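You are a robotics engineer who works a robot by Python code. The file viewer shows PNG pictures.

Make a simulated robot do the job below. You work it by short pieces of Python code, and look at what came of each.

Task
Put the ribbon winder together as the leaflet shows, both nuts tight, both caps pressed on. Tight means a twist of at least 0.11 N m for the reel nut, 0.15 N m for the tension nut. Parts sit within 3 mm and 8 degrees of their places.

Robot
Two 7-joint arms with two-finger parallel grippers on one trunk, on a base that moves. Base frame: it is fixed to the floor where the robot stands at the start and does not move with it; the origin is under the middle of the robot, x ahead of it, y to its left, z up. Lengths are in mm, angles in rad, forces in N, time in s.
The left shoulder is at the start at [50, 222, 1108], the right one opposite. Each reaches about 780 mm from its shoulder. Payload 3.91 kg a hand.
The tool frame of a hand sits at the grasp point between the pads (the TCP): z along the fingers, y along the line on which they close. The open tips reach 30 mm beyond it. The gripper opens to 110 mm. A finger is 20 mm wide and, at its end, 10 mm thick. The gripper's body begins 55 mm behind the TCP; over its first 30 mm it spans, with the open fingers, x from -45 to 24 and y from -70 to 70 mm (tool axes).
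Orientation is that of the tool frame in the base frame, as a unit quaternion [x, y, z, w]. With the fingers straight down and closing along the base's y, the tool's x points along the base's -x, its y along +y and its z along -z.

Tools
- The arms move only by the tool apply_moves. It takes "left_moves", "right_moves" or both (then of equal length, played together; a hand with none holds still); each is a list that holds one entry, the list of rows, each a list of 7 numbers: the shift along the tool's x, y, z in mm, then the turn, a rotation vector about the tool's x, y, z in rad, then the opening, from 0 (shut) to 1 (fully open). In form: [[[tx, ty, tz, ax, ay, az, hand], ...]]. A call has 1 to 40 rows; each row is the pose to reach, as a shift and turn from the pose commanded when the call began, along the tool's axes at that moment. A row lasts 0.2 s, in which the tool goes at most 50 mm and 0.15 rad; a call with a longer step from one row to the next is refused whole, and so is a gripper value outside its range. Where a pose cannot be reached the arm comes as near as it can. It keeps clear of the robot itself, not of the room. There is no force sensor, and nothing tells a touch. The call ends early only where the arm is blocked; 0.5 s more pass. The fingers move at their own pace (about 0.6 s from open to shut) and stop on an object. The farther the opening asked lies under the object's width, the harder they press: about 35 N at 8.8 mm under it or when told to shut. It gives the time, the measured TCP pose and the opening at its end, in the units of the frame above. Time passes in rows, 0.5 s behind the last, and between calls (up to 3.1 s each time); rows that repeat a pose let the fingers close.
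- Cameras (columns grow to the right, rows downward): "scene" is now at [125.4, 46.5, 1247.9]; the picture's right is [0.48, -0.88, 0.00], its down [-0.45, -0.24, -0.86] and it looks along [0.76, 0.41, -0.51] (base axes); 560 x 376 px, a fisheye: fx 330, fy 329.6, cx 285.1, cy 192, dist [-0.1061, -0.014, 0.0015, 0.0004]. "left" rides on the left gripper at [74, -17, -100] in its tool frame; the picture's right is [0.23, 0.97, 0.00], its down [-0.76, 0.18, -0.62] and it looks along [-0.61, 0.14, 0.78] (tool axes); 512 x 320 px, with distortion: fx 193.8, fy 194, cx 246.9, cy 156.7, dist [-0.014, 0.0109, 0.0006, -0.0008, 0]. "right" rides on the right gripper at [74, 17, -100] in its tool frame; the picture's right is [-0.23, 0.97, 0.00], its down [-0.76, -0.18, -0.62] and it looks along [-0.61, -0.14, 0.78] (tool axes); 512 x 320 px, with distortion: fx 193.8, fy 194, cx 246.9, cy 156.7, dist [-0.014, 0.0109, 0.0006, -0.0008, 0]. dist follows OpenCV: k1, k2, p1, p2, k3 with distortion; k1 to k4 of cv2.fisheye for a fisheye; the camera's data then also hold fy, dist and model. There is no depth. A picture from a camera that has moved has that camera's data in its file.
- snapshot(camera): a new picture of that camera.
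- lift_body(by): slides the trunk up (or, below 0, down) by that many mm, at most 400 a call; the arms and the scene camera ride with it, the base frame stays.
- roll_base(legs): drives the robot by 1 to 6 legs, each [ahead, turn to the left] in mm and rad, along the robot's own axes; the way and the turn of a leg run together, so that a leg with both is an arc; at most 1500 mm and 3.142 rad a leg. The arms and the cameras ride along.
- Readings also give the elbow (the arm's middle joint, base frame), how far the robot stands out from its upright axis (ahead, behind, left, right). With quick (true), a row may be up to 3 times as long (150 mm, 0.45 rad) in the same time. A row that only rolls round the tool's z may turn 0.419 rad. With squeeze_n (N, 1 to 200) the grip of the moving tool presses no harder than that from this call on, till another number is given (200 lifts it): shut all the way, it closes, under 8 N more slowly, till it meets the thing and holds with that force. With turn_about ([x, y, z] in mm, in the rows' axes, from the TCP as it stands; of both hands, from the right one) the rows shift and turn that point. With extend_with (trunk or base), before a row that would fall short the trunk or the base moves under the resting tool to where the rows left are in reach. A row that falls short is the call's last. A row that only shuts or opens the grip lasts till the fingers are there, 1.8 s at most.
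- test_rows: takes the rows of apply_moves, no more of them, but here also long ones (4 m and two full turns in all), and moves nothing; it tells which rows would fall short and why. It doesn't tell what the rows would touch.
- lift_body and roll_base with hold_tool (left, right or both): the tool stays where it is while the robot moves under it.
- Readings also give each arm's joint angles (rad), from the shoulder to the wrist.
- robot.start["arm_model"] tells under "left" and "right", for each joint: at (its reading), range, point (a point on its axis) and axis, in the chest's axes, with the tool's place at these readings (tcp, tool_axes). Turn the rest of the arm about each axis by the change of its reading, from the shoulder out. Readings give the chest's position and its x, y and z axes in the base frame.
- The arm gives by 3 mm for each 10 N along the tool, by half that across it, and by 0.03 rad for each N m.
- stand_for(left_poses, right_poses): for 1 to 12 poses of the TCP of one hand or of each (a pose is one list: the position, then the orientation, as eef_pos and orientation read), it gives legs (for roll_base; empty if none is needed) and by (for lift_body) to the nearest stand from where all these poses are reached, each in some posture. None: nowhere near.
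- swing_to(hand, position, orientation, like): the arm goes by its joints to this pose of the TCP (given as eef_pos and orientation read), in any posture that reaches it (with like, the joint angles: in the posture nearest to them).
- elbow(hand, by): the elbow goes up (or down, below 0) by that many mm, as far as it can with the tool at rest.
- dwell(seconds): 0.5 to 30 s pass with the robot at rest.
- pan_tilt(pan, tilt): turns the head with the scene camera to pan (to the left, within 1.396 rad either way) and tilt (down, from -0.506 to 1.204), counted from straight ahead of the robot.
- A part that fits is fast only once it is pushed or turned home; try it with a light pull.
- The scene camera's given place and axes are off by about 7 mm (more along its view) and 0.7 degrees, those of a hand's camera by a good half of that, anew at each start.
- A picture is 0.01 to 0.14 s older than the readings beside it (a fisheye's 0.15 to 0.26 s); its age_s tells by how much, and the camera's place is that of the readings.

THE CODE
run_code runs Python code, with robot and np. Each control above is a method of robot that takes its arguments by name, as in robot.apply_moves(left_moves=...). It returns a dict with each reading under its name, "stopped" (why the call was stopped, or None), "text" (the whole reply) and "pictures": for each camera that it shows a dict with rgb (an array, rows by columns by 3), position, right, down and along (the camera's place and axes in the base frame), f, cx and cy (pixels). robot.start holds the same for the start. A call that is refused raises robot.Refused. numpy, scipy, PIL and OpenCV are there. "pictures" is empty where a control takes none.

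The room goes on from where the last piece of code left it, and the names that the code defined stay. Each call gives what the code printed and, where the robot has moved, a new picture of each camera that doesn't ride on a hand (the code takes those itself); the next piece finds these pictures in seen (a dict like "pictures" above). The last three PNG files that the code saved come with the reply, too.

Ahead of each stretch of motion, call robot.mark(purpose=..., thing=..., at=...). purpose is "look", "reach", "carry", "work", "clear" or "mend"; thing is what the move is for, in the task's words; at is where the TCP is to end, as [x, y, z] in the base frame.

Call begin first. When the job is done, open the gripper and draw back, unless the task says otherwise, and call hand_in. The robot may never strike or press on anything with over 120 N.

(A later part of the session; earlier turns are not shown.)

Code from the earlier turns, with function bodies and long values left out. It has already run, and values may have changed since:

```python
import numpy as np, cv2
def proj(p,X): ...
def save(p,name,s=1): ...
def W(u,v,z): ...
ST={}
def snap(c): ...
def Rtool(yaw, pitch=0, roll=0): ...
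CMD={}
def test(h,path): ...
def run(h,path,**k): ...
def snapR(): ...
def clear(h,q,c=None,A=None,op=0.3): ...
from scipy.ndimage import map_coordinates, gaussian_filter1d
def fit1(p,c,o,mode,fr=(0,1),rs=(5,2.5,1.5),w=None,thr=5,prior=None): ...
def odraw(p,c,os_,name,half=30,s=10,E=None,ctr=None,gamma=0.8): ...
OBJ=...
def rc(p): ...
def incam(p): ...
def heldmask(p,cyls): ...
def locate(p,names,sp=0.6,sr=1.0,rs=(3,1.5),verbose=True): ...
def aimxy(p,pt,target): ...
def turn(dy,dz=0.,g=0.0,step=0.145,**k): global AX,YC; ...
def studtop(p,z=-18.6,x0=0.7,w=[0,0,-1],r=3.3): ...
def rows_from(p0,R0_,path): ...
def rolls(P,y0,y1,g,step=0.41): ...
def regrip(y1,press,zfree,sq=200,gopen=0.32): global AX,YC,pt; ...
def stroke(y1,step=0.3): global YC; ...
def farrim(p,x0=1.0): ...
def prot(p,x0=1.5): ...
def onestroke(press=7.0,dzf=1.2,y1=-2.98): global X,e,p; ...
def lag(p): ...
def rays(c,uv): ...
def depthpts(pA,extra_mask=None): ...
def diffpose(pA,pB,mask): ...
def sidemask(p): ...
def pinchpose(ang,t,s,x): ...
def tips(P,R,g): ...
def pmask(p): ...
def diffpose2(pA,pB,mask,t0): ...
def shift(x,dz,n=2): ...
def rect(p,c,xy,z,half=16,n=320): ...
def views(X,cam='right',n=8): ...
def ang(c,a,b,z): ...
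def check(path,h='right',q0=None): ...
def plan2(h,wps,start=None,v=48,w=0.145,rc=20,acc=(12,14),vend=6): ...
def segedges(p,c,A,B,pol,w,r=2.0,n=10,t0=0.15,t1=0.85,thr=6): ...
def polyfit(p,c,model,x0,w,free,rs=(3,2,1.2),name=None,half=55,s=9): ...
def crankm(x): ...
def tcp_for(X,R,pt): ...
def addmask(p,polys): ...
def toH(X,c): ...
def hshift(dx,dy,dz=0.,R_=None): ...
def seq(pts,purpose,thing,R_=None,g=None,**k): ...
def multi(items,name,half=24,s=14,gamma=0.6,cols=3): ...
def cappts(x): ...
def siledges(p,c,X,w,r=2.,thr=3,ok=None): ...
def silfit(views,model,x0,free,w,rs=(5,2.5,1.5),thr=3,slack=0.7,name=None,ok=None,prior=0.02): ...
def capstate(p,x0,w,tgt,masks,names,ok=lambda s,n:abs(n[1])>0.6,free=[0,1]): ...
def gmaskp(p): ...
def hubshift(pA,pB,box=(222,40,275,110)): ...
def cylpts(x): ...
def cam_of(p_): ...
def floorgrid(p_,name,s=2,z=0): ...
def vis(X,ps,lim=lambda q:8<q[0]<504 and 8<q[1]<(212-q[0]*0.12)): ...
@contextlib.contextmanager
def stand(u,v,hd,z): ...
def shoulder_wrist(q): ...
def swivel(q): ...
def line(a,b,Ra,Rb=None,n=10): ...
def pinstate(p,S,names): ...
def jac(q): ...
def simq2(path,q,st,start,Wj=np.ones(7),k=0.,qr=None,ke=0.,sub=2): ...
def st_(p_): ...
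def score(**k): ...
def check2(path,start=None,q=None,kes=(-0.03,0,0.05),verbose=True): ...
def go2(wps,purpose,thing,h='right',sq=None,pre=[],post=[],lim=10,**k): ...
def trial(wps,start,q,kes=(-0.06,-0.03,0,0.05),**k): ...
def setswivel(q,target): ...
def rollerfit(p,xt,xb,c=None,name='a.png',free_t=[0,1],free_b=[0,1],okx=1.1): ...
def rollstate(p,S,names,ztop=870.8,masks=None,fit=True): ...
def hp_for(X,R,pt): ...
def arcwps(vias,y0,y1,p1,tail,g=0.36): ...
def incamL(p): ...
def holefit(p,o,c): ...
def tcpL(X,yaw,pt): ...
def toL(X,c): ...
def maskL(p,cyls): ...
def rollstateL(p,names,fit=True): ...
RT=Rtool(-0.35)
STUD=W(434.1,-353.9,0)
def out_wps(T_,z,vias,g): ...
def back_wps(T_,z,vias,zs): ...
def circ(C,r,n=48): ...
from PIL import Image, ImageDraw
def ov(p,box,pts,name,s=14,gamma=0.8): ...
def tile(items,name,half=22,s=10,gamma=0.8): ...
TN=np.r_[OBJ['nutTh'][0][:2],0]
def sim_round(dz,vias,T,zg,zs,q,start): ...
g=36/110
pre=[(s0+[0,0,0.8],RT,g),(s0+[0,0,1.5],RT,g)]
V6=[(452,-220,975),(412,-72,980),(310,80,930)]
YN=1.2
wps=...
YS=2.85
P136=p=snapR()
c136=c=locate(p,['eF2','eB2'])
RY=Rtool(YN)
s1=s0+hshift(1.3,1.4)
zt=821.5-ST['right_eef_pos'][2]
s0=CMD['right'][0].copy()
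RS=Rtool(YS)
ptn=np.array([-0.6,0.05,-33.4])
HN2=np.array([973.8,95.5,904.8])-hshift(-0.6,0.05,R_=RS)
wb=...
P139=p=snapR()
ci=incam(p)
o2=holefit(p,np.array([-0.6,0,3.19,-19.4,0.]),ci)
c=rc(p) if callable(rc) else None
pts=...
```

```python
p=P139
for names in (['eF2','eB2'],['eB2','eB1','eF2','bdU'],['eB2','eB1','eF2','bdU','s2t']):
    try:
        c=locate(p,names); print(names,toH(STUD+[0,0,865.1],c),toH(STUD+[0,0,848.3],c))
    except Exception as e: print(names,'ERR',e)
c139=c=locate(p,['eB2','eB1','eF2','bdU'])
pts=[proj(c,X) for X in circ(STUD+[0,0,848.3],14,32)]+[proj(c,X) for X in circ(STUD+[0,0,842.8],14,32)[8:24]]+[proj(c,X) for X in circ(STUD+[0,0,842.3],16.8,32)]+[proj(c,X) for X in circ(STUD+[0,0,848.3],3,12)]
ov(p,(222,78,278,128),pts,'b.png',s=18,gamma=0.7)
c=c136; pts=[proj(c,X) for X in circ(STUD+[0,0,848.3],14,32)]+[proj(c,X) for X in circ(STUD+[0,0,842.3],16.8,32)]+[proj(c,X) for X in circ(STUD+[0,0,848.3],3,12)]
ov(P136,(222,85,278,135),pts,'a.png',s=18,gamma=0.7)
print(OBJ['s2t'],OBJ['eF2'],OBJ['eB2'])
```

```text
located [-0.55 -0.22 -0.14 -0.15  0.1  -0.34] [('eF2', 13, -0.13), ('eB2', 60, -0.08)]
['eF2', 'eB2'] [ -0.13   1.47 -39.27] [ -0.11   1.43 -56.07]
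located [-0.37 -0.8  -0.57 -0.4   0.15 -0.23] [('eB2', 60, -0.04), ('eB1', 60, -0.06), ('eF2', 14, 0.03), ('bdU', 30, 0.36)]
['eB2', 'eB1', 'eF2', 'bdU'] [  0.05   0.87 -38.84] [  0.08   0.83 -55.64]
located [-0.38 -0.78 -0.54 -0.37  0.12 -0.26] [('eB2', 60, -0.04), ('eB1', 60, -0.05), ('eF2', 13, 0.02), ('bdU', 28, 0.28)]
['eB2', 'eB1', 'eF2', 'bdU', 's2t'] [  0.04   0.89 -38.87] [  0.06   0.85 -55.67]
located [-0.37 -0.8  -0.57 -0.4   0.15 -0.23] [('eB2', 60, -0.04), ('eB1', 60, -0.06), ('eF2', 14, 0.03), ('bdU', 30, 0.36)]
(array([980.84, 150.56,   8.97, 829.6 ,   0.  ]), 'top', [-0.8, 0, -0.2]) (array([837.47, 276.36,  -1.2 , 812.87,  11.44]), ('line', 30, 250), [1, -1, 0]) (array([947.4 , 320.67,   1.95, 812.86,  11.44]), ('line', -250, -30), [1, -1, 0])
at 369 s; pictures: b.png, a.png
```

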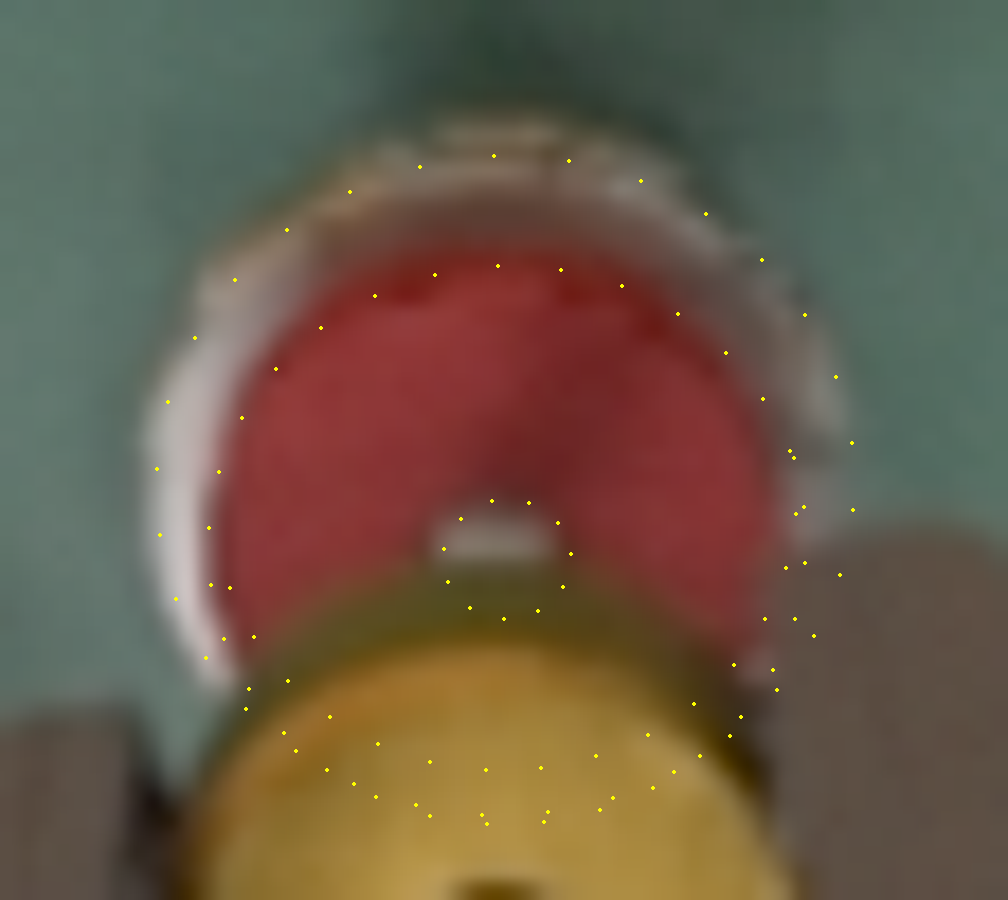

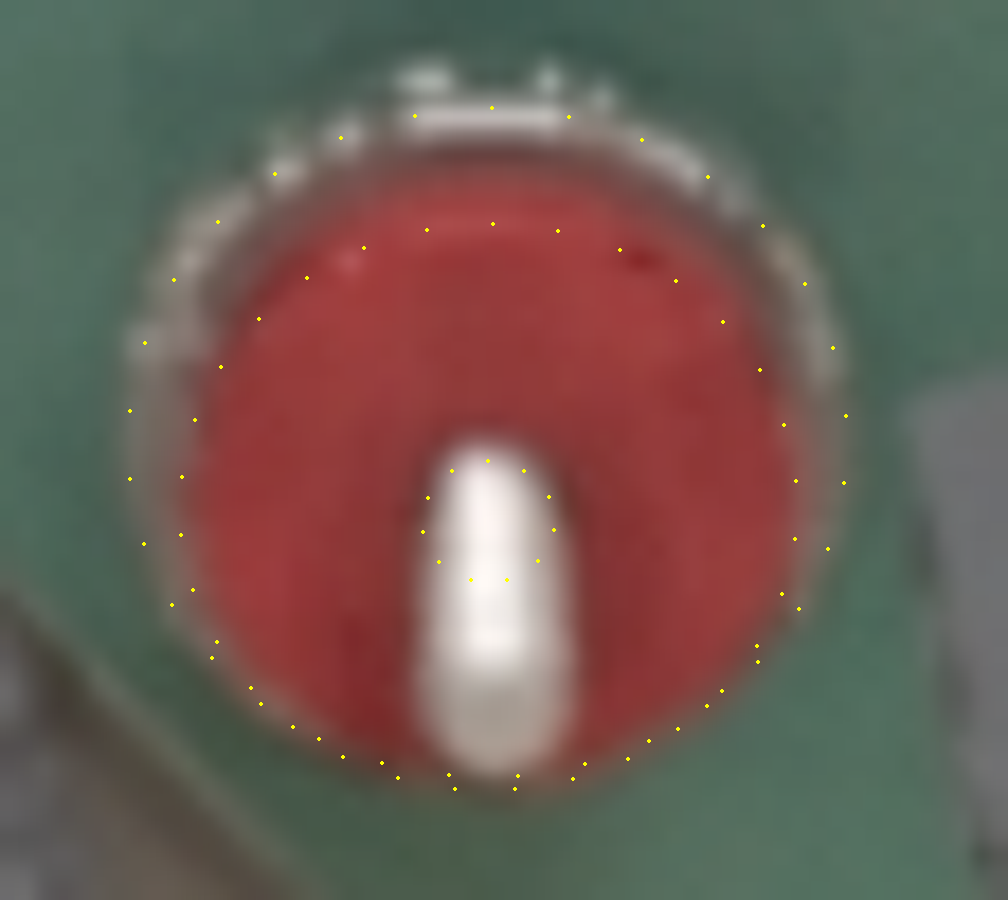

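```python
P0=CMD['right'][0].copy(); d=hshift(0.8,0.1)
r=seq([P0+d+[0,0,-3],P0+d+[0,0,-6],P0+d+[0,0,-8.5]],'carry','tension nut')
print(CMD['right'][0]-ST['right_eef_pos'])
NL=['eB2','eB1','eF2','bdU']
P140=p=snapR(); ci=incam(p); o2=holefit(p,np.array([-0.6,0,3.19,-19.4,0.]),ci); heldmask(p,[[-0.6,0,13,-19.4,9]])
c=locate(p,NL); print(toH(STUD+[0,0,865.1],c))
pts=[proj(c,X) for X in circ(STUD+[0,0,848.3],14,32)]+[proj(c,X) for X in circ(STUD+[0,0,842.3],16.8,32)]
ov(p,(218,80,282,155),pts,'a.png',s=12,gamma=0.7)
```

```text
right 3 rows t 370.2 uvz [ 432.63 -353.28  894.7 ] err [-0.6  -1.75 -1.6 ] rot [-2.    0.   -1.41] w 23.4 j [ 1.53  1.9  -2.22  0.83  2.08 -1.1  -2.81]
[0.6  1.75 1.6 ]
hole [ -0.63   0.04   3.19 -19.4    0.  ] 52 0.05
located [-0.46 -0.82 -0.43 -0.29  0.2  -0.81] [('eB2', 60, -0.1), ('eB1', 60, 0.12), ('eF2', 12, 0.28), ('bdU', 26, 0.64)]
[ -0.75   0.09 -29.61]
at 370 s; pictures: scene, a.png
```

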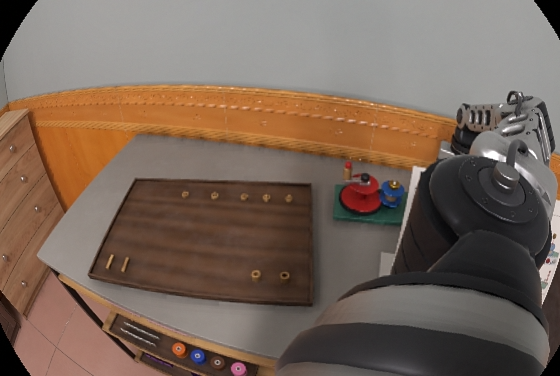

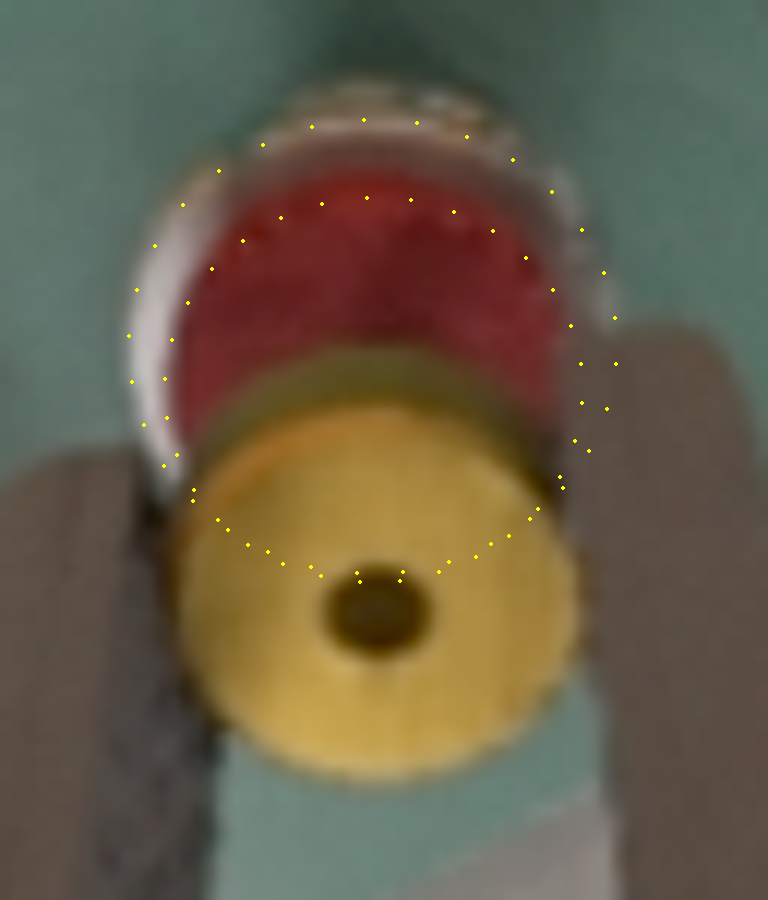

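```python
def tstate(name=None,names=None):
    p=snapR(); ci=incam(p)
    try: h2,E,m=fit1(p,ci,np.array([ptn[0],ptn[1],3.19,ptn[2]+14,0.]),'top',fr=(0,1),w=[.33,.33,.33],rs=(3,1.5,1),thr=3)
    except Exception: h2=None
    heldmask(p,[[ptn[0],ptn[1],13,ptn[2]+14,9]])
    st=p['st']; e=p['cmd'][0]-np.array(st['right_eef_pos'])
    try:
        c=locate(p,names or ['eB2','eB1','eF2','eF1','bdU'],verbose=False); sH=toH(STUD+[0,0,865.1],c)
    except Exception as ex: c=rc(p); sH=None
    print('z',st['right_eef_pos'][2],'cmd-act',e,'stud in hand',sH,'hole',None if h2 is None else h2[:2],'lag',lag(p),'j7',st['right_joint angles'][6],'w',st['right_width'])
    if name: ov(p,(218,88,282,160),[proj(ci,X) for X in circ((ptn[0],ptn[1],ptn[2]+14),12.3,24)],name,s=10,gamma=0.7)
    return p
P0=CMD['right'][0].copy()
r=seq([P0+[0,0,z] for z in (-3,-6,-8,-9.5)],'carry','tension nut')
P141=tstate('a.png')
```

```text
right 4 rows t 371.2 uvz [ 432.29 -353.7   885.5 ] err [-0.8  -2.25 -1.3 ] rot [-2.    0.   -1.41] w 23.4 j [ 1.58  1.89 -2.29  0.8   2.11 -1.08 -2.83]
z 885.5 cmd-act [0.8  2.25 1.3 ] stud in hand [ -0.92   0.85 -20.57] hole [-0.66  0.05] lag (np.float64(-1.4), np.float64(-1.8)) j7 -2.826 w 23.4
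at 371 s; pictures: scene, a.png
```

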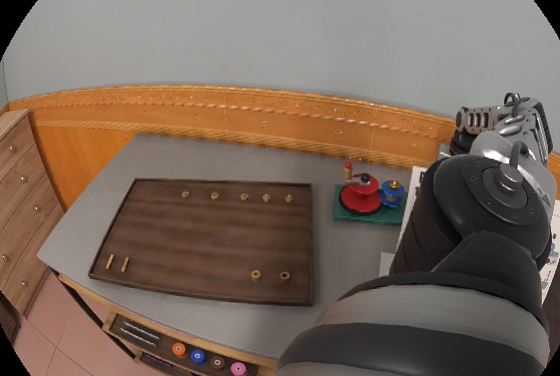

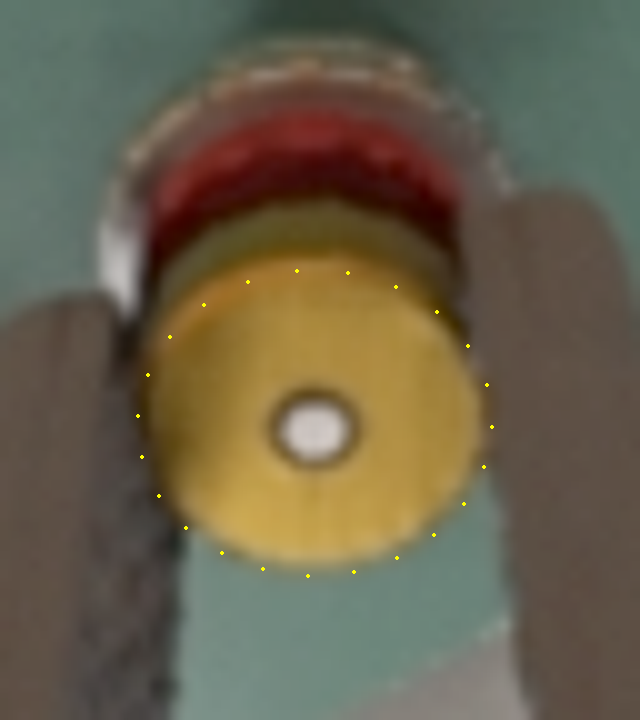

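```python
P0=CMD['right'][0].copy(); AXT=P0+hshift(-0.45,0.05)+[0,0,-2.6]; YC=YS
path=[(AXT,Rtool(YC),0.0)]+rolls(AXT,YC,-2.98,0.0,0.36)
t=test('right',path); print(t)
if 'every row' in t:
    robot.mark(purpose='work',thing='tension nut',at=[float(x) for x in AXT])
    r=run('right',path,squeeze_n=18); YC=-2.98
    P142=tstate('a.png'); print(clear('right',ST['right_joint angles']))
```

```text
every row is in reach
right 18 rows t 375.2 uvz [ 432.94 -352.95  885.1 ] err [-0.85 -1.3   0.9 ] rot [-1.95 -0.45 -4.84] w 23.7 j [ 0.87  1.74 -2.14  0.79  2.75 -0.94  2.8 ]
z 885.1 cmd-act [ 0.85  1.3  -0.9 ] stud in hand [ -0.03   0.18 -19.87] hole [-0.08 -0.02] lag (np.float64(-3.9), np.float64(-3.9)) j7 2.803 w 23.7
[105.  64. 151. 138.]
at 375 s; pictures: scene, a.png
```

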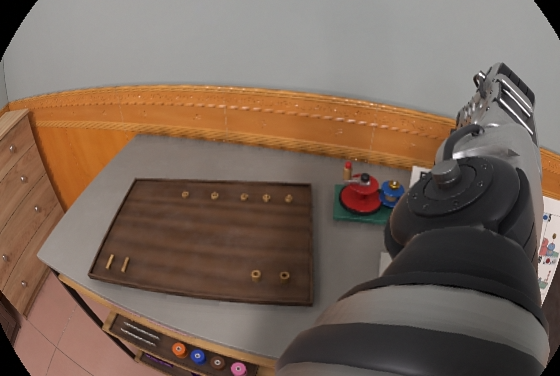

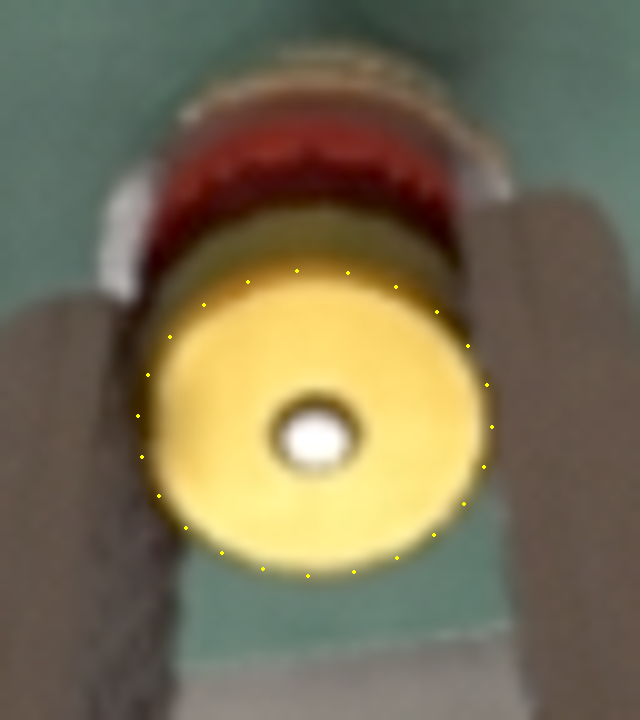

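```python
def cycle(zg,press,y0=2.85,y1=-2.98,sq=18,go_=32/110,xy=None):
    """open, wind back, shut at commanded height zg, press, turn clockwise"""
    global YC,AXT
    cp=CMD['right'][0].copy(); P=np.r_[cp[:2] if xy is None else xy,zg]
    a=[(cp,Rtool(YC),go_),(P,Rtool(YC+0.14),go_)]+rolls(P,YC+0.14,y0,go_)+[(P,Rtool(y0),0.0)]
    t=test('right',a)
    if 'every row' not in t: raise Exception(t)
    robot.mark(purpose='work',thing='tension nut',at=[float(x) for x in P-[0,0,press]])
    run('right',a,squeeze_n=sq); YC=y0; pa_=tstate()
    Q=P-[0,0,press]; b=([(Q,Rtool(y0-0.14),0.0)]+rolls(Q,y0-0.14,y1,0.0,0.36)) if press else rolls(Q,y0,y1,0.0,0.36)
    t=test('right',b)
    if 'every row' not in t: raise Exception(t)
    run('right',b); YC=y1; AXT=Q; return pa_,tstate()
P143,P144=cycle(886.0,3.0)
def strip(ps,name):
    ims=[Image.fromarray((255*(q['rgb']/255.)**0.8).astype(np.uint8)).crop((228,92,272,152)).resize((440,600),Image.BICUBIC) for q in ps]
    out=Image.new('RGB',(440*len(ims),600)); [out.paste(im,(440*i,0)) for i,im in enumerate(ims)]; out.save(name)
strip([P141,P143,P144],'a.png')
```

```text
right 17 rows t 379.8 uvz [ 433.16 -352.91  885.6 ] err [-0.65 -1.2  -0.4 ] rot [ 4.   -2.    0.59] w 24.0 j [ 1.66  1.9  -2.3   0.8   2.04 -1.1  -2.82]
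z 885.6 cmd-act [0.65 1.2  0.4 ] stud in hand [ -0.85   1.25 -20.57] hole [-0.84  0.1 ] lag (np.float64(0.1), np.float64(-0.6)) j7 -2.819 w 24.0
right 17 rows t 383.6 uvz [ 432.85 -354.28  883.3 ] err [-0.55 -2.6   0.3 ] rot [-1.95 -0.45 -2.89] w 23.7 j [ 0.9   1.73 -2.18  0.78  2.76 -0.93  2.79]
z 883.3 cmd-act [ 0.55  2.6  -0.3 ] stud in hand [ -0.02  -0.13 -18.84] hole [-0.1  -0.03] lag (np.float64(-1.2), np.float64(-1.7)) j7 2.791 w 23.7
at 384 s; pictures: scene, a.png
```

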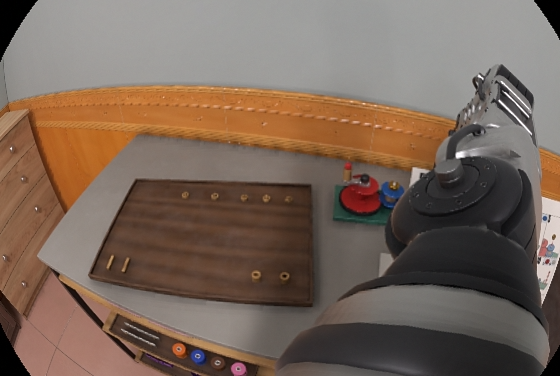

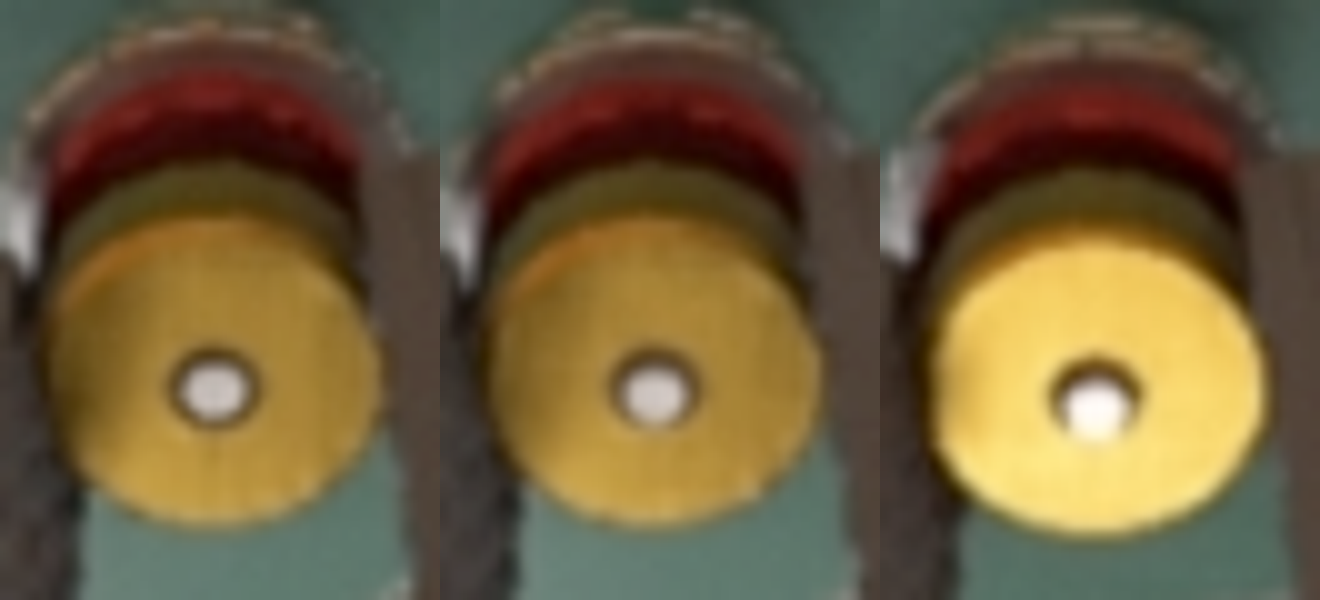

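```python
P145,P146=cycle(884.8,2.5)
strip([P144,P145,P146],'a.png')
```

```text
right 17 rows t 388.2 uvz [ 433.44 -354.04  883.8 ] err [-0.05 -2.2  -1.  ] rot [-2.    4.   -1.41] w 23.6 j [ 1.63  1.89 -2.31  0.78  2.08 -1.1  -2.83]
z 883.8 cmd-act [0.05 2.2  1.  ] stud in hand [  0.23   0.61 -18.55] hole [0.03 0.13] lag (np.float64(-0.8), np.float64(0.3)) j7 -2.831 w 23.6
right 17 rows t 392.0 uvz [ 433.1  -353.11  882.5 ] err [-0.65 -1.4   0.2 ] rot [ 0.45 -1.95 -2.89] w 23.5 j [ 0.92  1.74 -2.18  0.78  2.75 -0.93  2.8 ]
z 882.5 cmd-act [ 0.65  1.4  -0.2 ] stud in hand [  0.55   0.02 -17.75] hole [0.22 0.03] lag (np.float64(-2.3), np.float64(-3.8)) j7 2.798 w 23.5
at 392 s; pictures: scene, a.png
```

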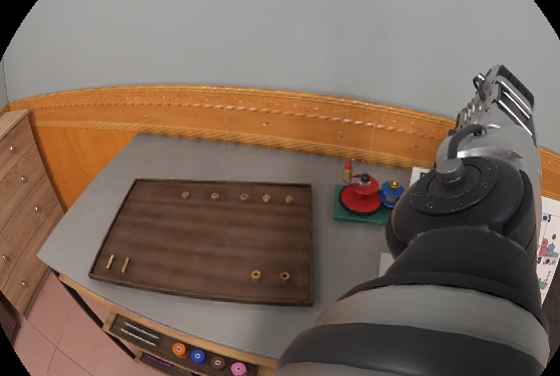

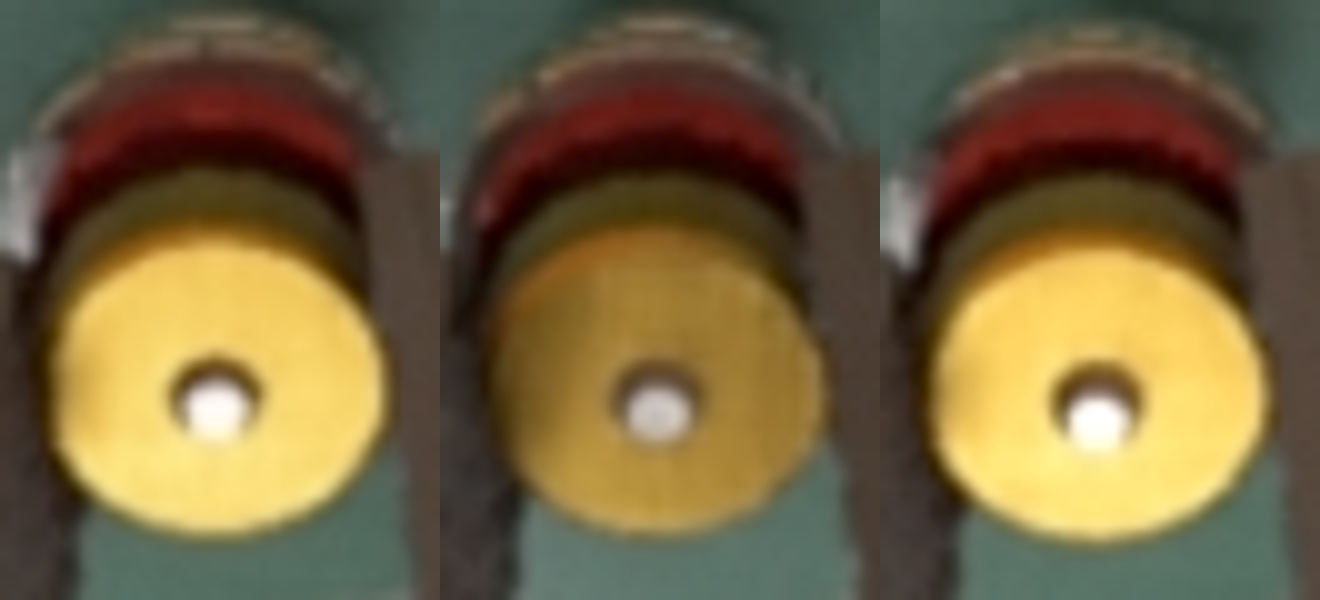

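```python
P147,P148=cycle(883.6,2.0)
strip([P146,P147,P148],'a.png')
```

```text
right 17 rows t 396.8 uvz [ 433.49 -353.54  882.7 ] err [-0.15 -1.7  -0.9 ] rot [ 4.   -0.   -1.41] w 23.9 j [ 1.66  1.9  -2.32  0.79  2.06 -1.09 -2.82]
z 882.7 cmd-act [0.15 1.7  0.9 ] stud in hand [ -0.29  -0.29 -16.46] hole [-0.65  0.24] lag (np.float64(-2.1), np.float64(-1.3)) j7 -2.824 w 23.9
right 17 rows t 400.7 uvz [ 433.29 -354.21  881.6 ] err [-0.15 -2.4   0.  ] rot [-2.4   1.5  -2.89] w 23.9 j [ 1.02  1.73 -2.27  0.76  2.73 -0.93  2.8 ]
z 881.6 cmd-act [0.15 2.4  0.  ] stud in hand [  0.06  -0.28 -16.41] hole [ 0.27 -0.15] lag (np.float64(-2.2), np.float64(-3.4)) j7 2.801 w 23.9
at 401 s; pictures: scene, a.png
```

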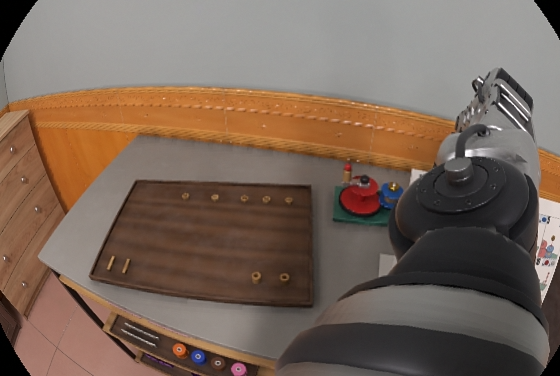

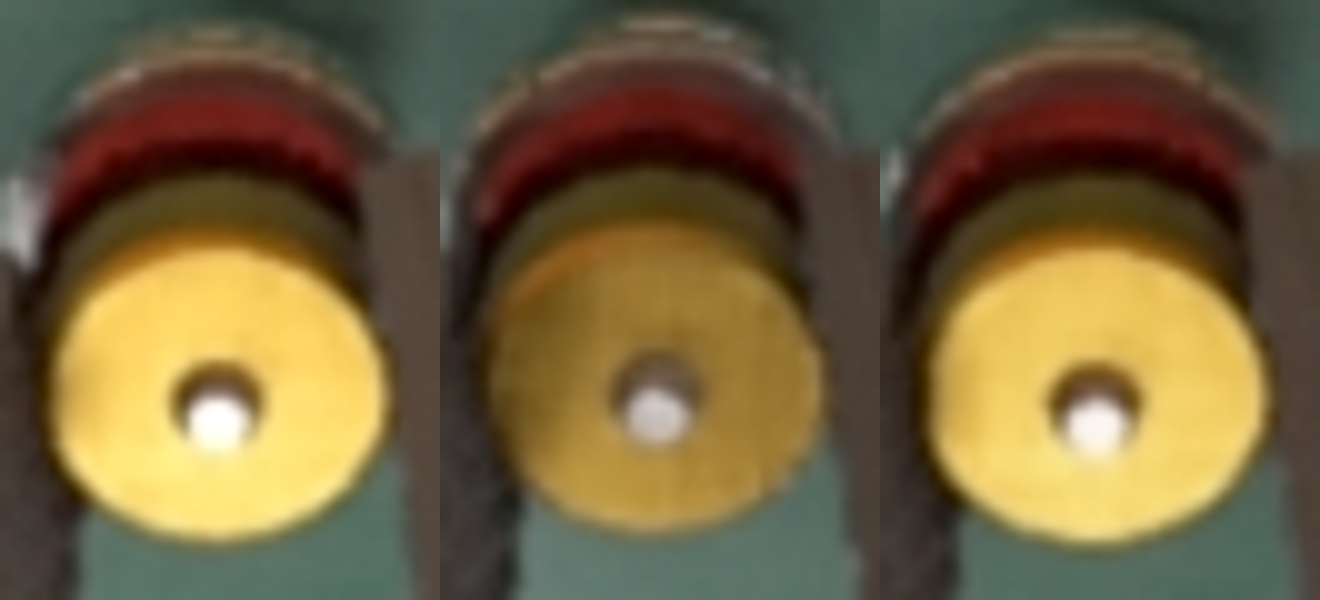

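```python
P149,P150=cycle(882.6,1.5)
strip([P148,P149,P150],'a.png')
```

```text
right 17 rows t 405.2 uvz [ 432.5 -352.3  881.4] err [-1.45 -0.8  -1.2 ] rot [ 0.    2.   -3.41] w 24.0 j [ 1.73  1.9  -2.36  0.77  2.03 -1.11 -2.82]
z 881.4 cmd-act [1.45 0.8  1.2 ] stud in hand [ -0.61   1.35 -16.65] hole [0.   0.01] lag (np.float64(-3.0), np.float64(-3.3)) j7 -2.822 w 24.0
right 17 rows t 409.1 uvz [ 433.88 -353.97  880.6 ] err [ 0.35 -2.   -0.5 ] rot [-0.9  3.9  3.4] w 24.3 j [ 0.92  1.73 -2.19  0.77  2.76 -0.94  2.79]
z 880.6 cmd-act [-0.35  2.    0.5 ] stud in hand [  0.66  -0.16 -15.61] hole [ 1.24 -0.22] lag (np.float64(4.2), np.float64(4.0)) j7 2.787 w 24.3
at 409 s; pictures: scene, a.png
```

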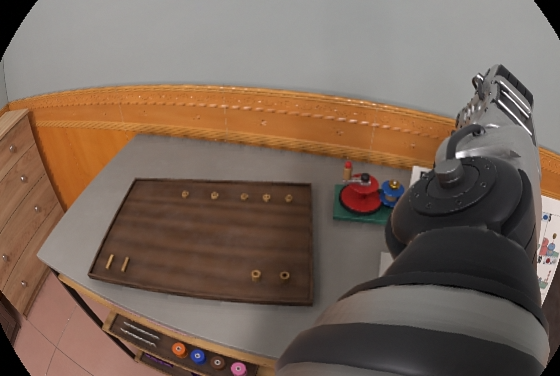

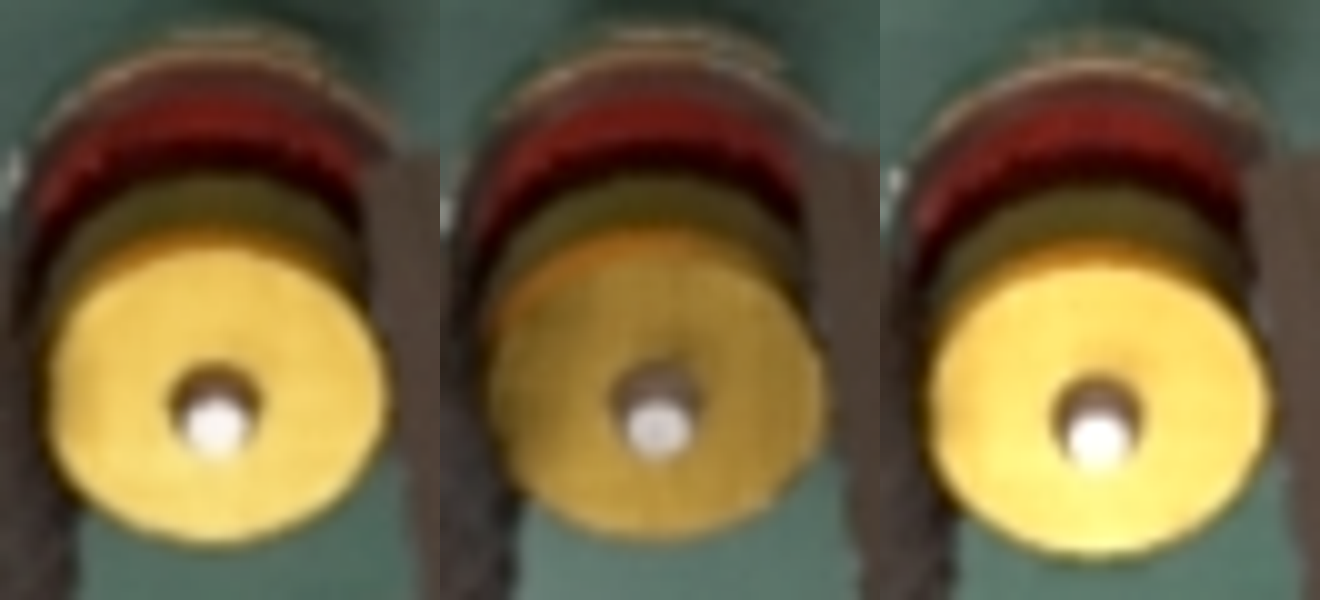

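```python
sA=snap('scene')
robot.mark(purpose='work',thing='tension nut',at=[float(x) for x in AXT])
r=run('right',[(AXT,Rtool(YC),0.0),(AXT,Rtool(YC-0.03),0.0),(AXT,Rtool(YC-0.06),0.0)],squeeze_n=28); YC-=0.06
P151=tstate()
for q_ in (P146,P148,P150,P151): c=locate(q_,['eB2','eB1','eF2','eF1','bdU'])
sB=snap('scene')
ims=[Image.fromarray(s_['rgb']).crop((320,150,420,235)).resize((600,510),Image.BICUBIC) for s_ in (sA,sB)]
out=Image.new('RGB',(1200,510)); out.paste(ims[0],(0,0)); out.paste(ims[1],(600,0)); out.save('b.png')
strip([P150,P151],'a.png')
```

```text
right 3 rows t 410.1 uvz [ 433.79 -353.94  880.6 ] err [ 0.25 -2.   -0.5 ] rot [-2.74  3.53  1.81] w 24.1 j [ 0.91  1.73 -2.18  0.77  2.76 -0.94  2.85]
z 880.6 cmd-act [-0.25  2.    0.5 ] stud in hand [  0.49  -0.11 -15.73] hole [ 1.2  -0.24] lag (np.float64(4.3), np.float64(3.9)) j7 2.845 w 24.1
located [ 0.46 -0.68  0.77  0.22 -0.31  0.13] [('eB2', 60, 0.29), ('eF2', 27, 0.01), ('bdU', 31, 0.42)]
located [ 0.22 -0.54  0.13 -0.15 -0.14 -0.26] [('eB2', 60, 0.16), ('eF2', 27, 0.02), ('bdU', 32, 0.19)]
located [ 0.08 -1.05  0.34 -0.05 -0.25 -0.12] [('eB2', 60, 0.24), ('eF2', 27, -0.01), ('bdU', 32, 0.25)]
located [ 0.8  -0.93 -0.09 -0.05 -0.71  0.09] [('eB2', 60, 0.2), ('eB1', 13, 0.27), ('eF2', 27, -0.16), ('bdU', 35, 0.07)]
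at 410 s; pictures: scene, b.png, a.png
```

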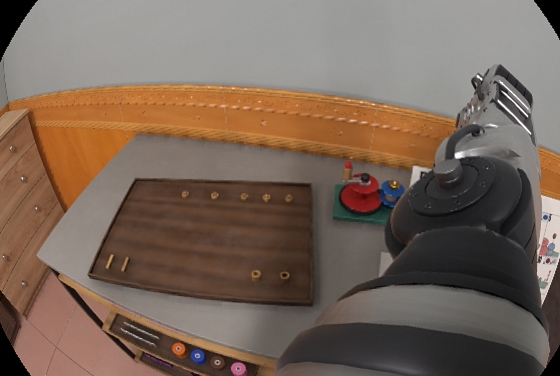

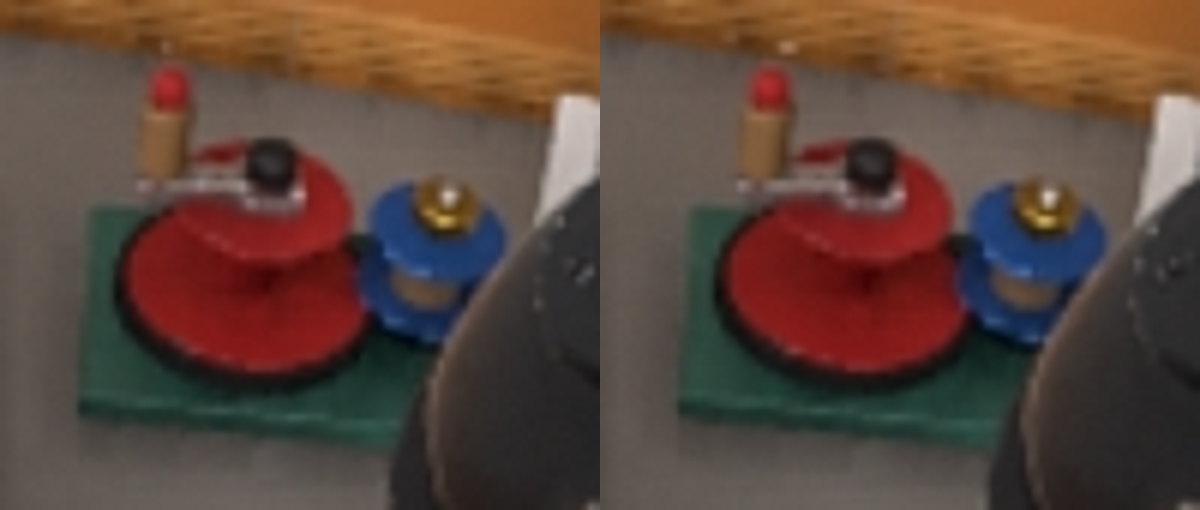

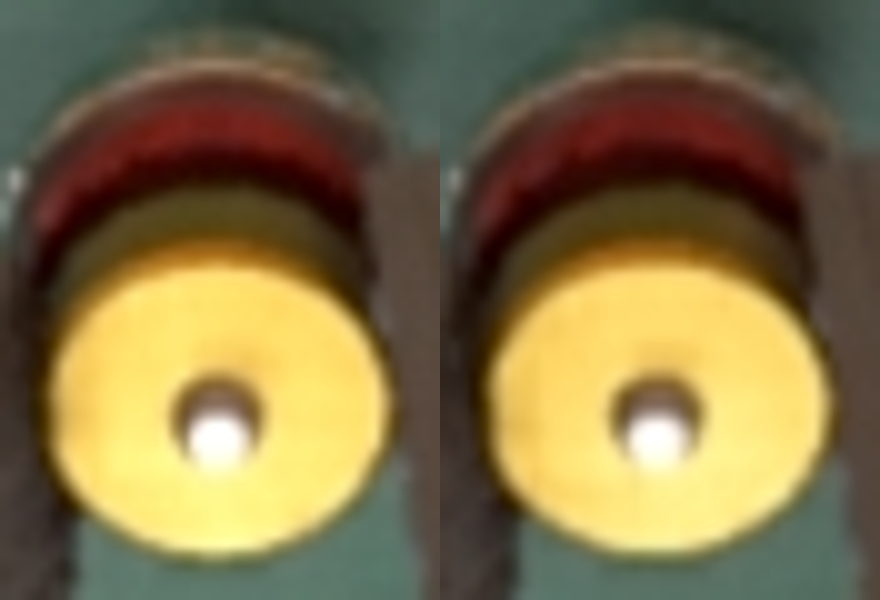

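```python
P152=tstate()
def protr(p):
    ci=incam(p); im=p['rgb'].astype(float)
    b=im[122:142,241:258,2]; wgt=np.clip(b-150,0,None); yy,xx=np.mgrid[122:142,241:258]; hy=(wgt*yy).sum()/wgt.sum()
    out=[]
    for x_ in (247,248,249,250,251):
        col=(im[:,x_,0]-im[:,x_,2])
        g_=np.gradient(gaussian_filter1d(col,0.6)); k=139+np.argmin(g_[139:153]); a,b_,c_=g_[k-1:k+2]; far=k+0.5*(a-c_)/(a-2*b_+c_)
        col=im[:,x_,0]-im[:,x_,1]
        g_=np.gradient(gaussian_filter1d(col,0.6)); k=95+np.argmax(g_[95:104]); a,b_,c_=g_[k-1:k+2]; padn=k+0.5*(a-c_)/(a-2*b_+c_)
        out.append((far,padn))
    far,padn=np.mean(out,0); return round(far-hy,2),round(far-padn,2)
for n in range(141,153): print(n,protr(globals()['P%d'%n]),lag(globals()['P%d'%n]),globals()['P%d'%n]['st']['t'] if 't' in globals()['P%d'%n]['st'] else '')
```

```text
z 880.6 cmd-act [-0.25  2.    0.5 ] stud in hand [  0.51  -0.17 -15.69] hole [ 1.18 -0.23] lag (np.float64(4.2), np.float64(3.9)) j7 2.845 w 24.1
141 (np.float64(13.03), np.float64(45.33)) (np.float64(-1.4), np.float64(-1.8)) 371.2
142 (np.float64(13.11), np.float64(45.17)) (np.float64(-3.9), np.float64(-3.9)) 375.2
143 (np.float64(12.86), np.float64(44.74)) (np.float64(0.1), np.float64(-0.6)) 379.8
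144 (np.float64(12.12), np.float64(44.66)) (np.float64(-1.2), np.float64(-1.7)) 383.6
145 (np.float64(12.09), np.float64(44.53)) (np.float64(-0.8), np.float64(0.3)) 388.2
146 (np.float64(11.55), np.float64(44.38)) (np.float64(-2.3), np.float64(-3.8)) 392.0
147 (np.float64(11.75), np.float64(44.34)) (np.float64(-2.1), np.float64(-1.3)) 396.8
148 (np.float64(11.32), np.float64(44.59)) (np.float64(-2.2), np.float64(-3.4)) 400.7
149 (np.float64(11.17), np.float64(44.05)) (np.float64(-3.0), np.float64(-3.3)) 405.2
150 (np.float64(11.35), np.float64(45.23)) (np.float64(4.2), np.float64(4.0)) 409.1
151 (np.float64(11.02), np.float64(44.97)) (np.float64(4.3), np.float64(3.9)) 410.1
152 (np.float64(11.07), np.float64(45.05)) (np.float64(4.2), np.float64(3.9)) 410.1
at 410 s; pictures: none, as the robot has not moved
```

```python
print([l for l in r['text'].split('\n') if 'allow' in l])
for dy in (0.14,0.25,0.4,0.6):
    print(dy,test('right',rolls(AXT,YC,YC-dy,0.0,0.14))[:200])
print(clear('right',ST['right_joint angles']),swivel(ST['right_joint angles']))
```

```text
["right joints allow a turn about the tool's z of: [0.175, -6.109]"]
0.14 every row is in reach
0.25 every row is in reach
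0.4 right hand would fall short: row 2, 3 (row 2: joint 5, 7 at its end (1 is at the shoulder); short by 1.0 mm and 0.07 rad; another posture of the arm reaches the last pose; with extend_with the robot l
0.6 right hand would fall short: row 3, 4, 5 (row 3: joint 5, 7 at its end (1 is at the shoulder); short by 2.0 mm and 0.157 rad; another posture of the arm reaches the last pose; with extend_with the rob
[101.  61. 151. 141.] (0.31, 92, 558)
at 410 s; pictures: scene
```

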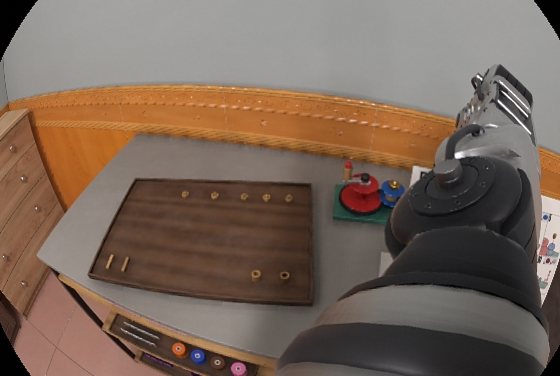

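```python
P153,P154=cycle(881.6,0,y0=-1.6,y1=-2.75,sq=30)
print(protr(P153),protr(P154))
c=locate(P154,['eB2','eB1','eF2','eF1','bdU'])
sC=snap('scene')
ims=[Image.fromarray(s_['rgb']).crop((320,150,420,235)).resize((600,510),Image.BICUBIC) for s_ in (sA,sC)]
out=Image.new('RGB',(1200,510)); out.paste(ims[0],(0,0)); out.paste(ims[1],(600,0)); out.save('b.png')
strip([P152,P153,P154],'a.png')
```

```text
right 7 rows t 412.3 uvz [ 434.26 -353.77  881.  ] err [ 0.65 -1.7  -0.6 ] rot [2.8  0.37 2.  ] w 24.0 j [ 1.1   1.76 -2.26  0.78  2.63 -0.95  1.45]
z 881.0 cmd-act [-0.65  1.7   0.6 ] stud in hand [  1.08  -0.23 -15.72] hole None lag (np.float64(3.8), np.float64(1.8)) j7 1.454 w 24.0
right 4 rows t 413.5 uvz [ 433.76 -354.03  881.  ] err [ 0.25 -2.1  -0.6 ] rot [-1.21 -2.55  4.53] w 23.9 j [ 0.92  1.74 -2.17  0.79  2.73 -0.93  2.57]
z 881.0 cmd-act [-0.25  2.1   0.6 ] stud in hand [  1.02   0.9  -16.49] hole [ 0.86 -0.06] lag (np.float64(5.4), np.float64(5.0)) j7 2.567 w 23.9
(np.float64(15.36), np.float64(44.64)) (np.float64(11.44), np.float64(45.85))
located [-0.4   0.05  0.55  0.42 -0.21  0.63] [('eB2', 48, -0.02), ('eF2', 32, -0.26), ('bdU', 18, 0.19)]
at 414 s; pictures: scene, b.png, a.png
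```

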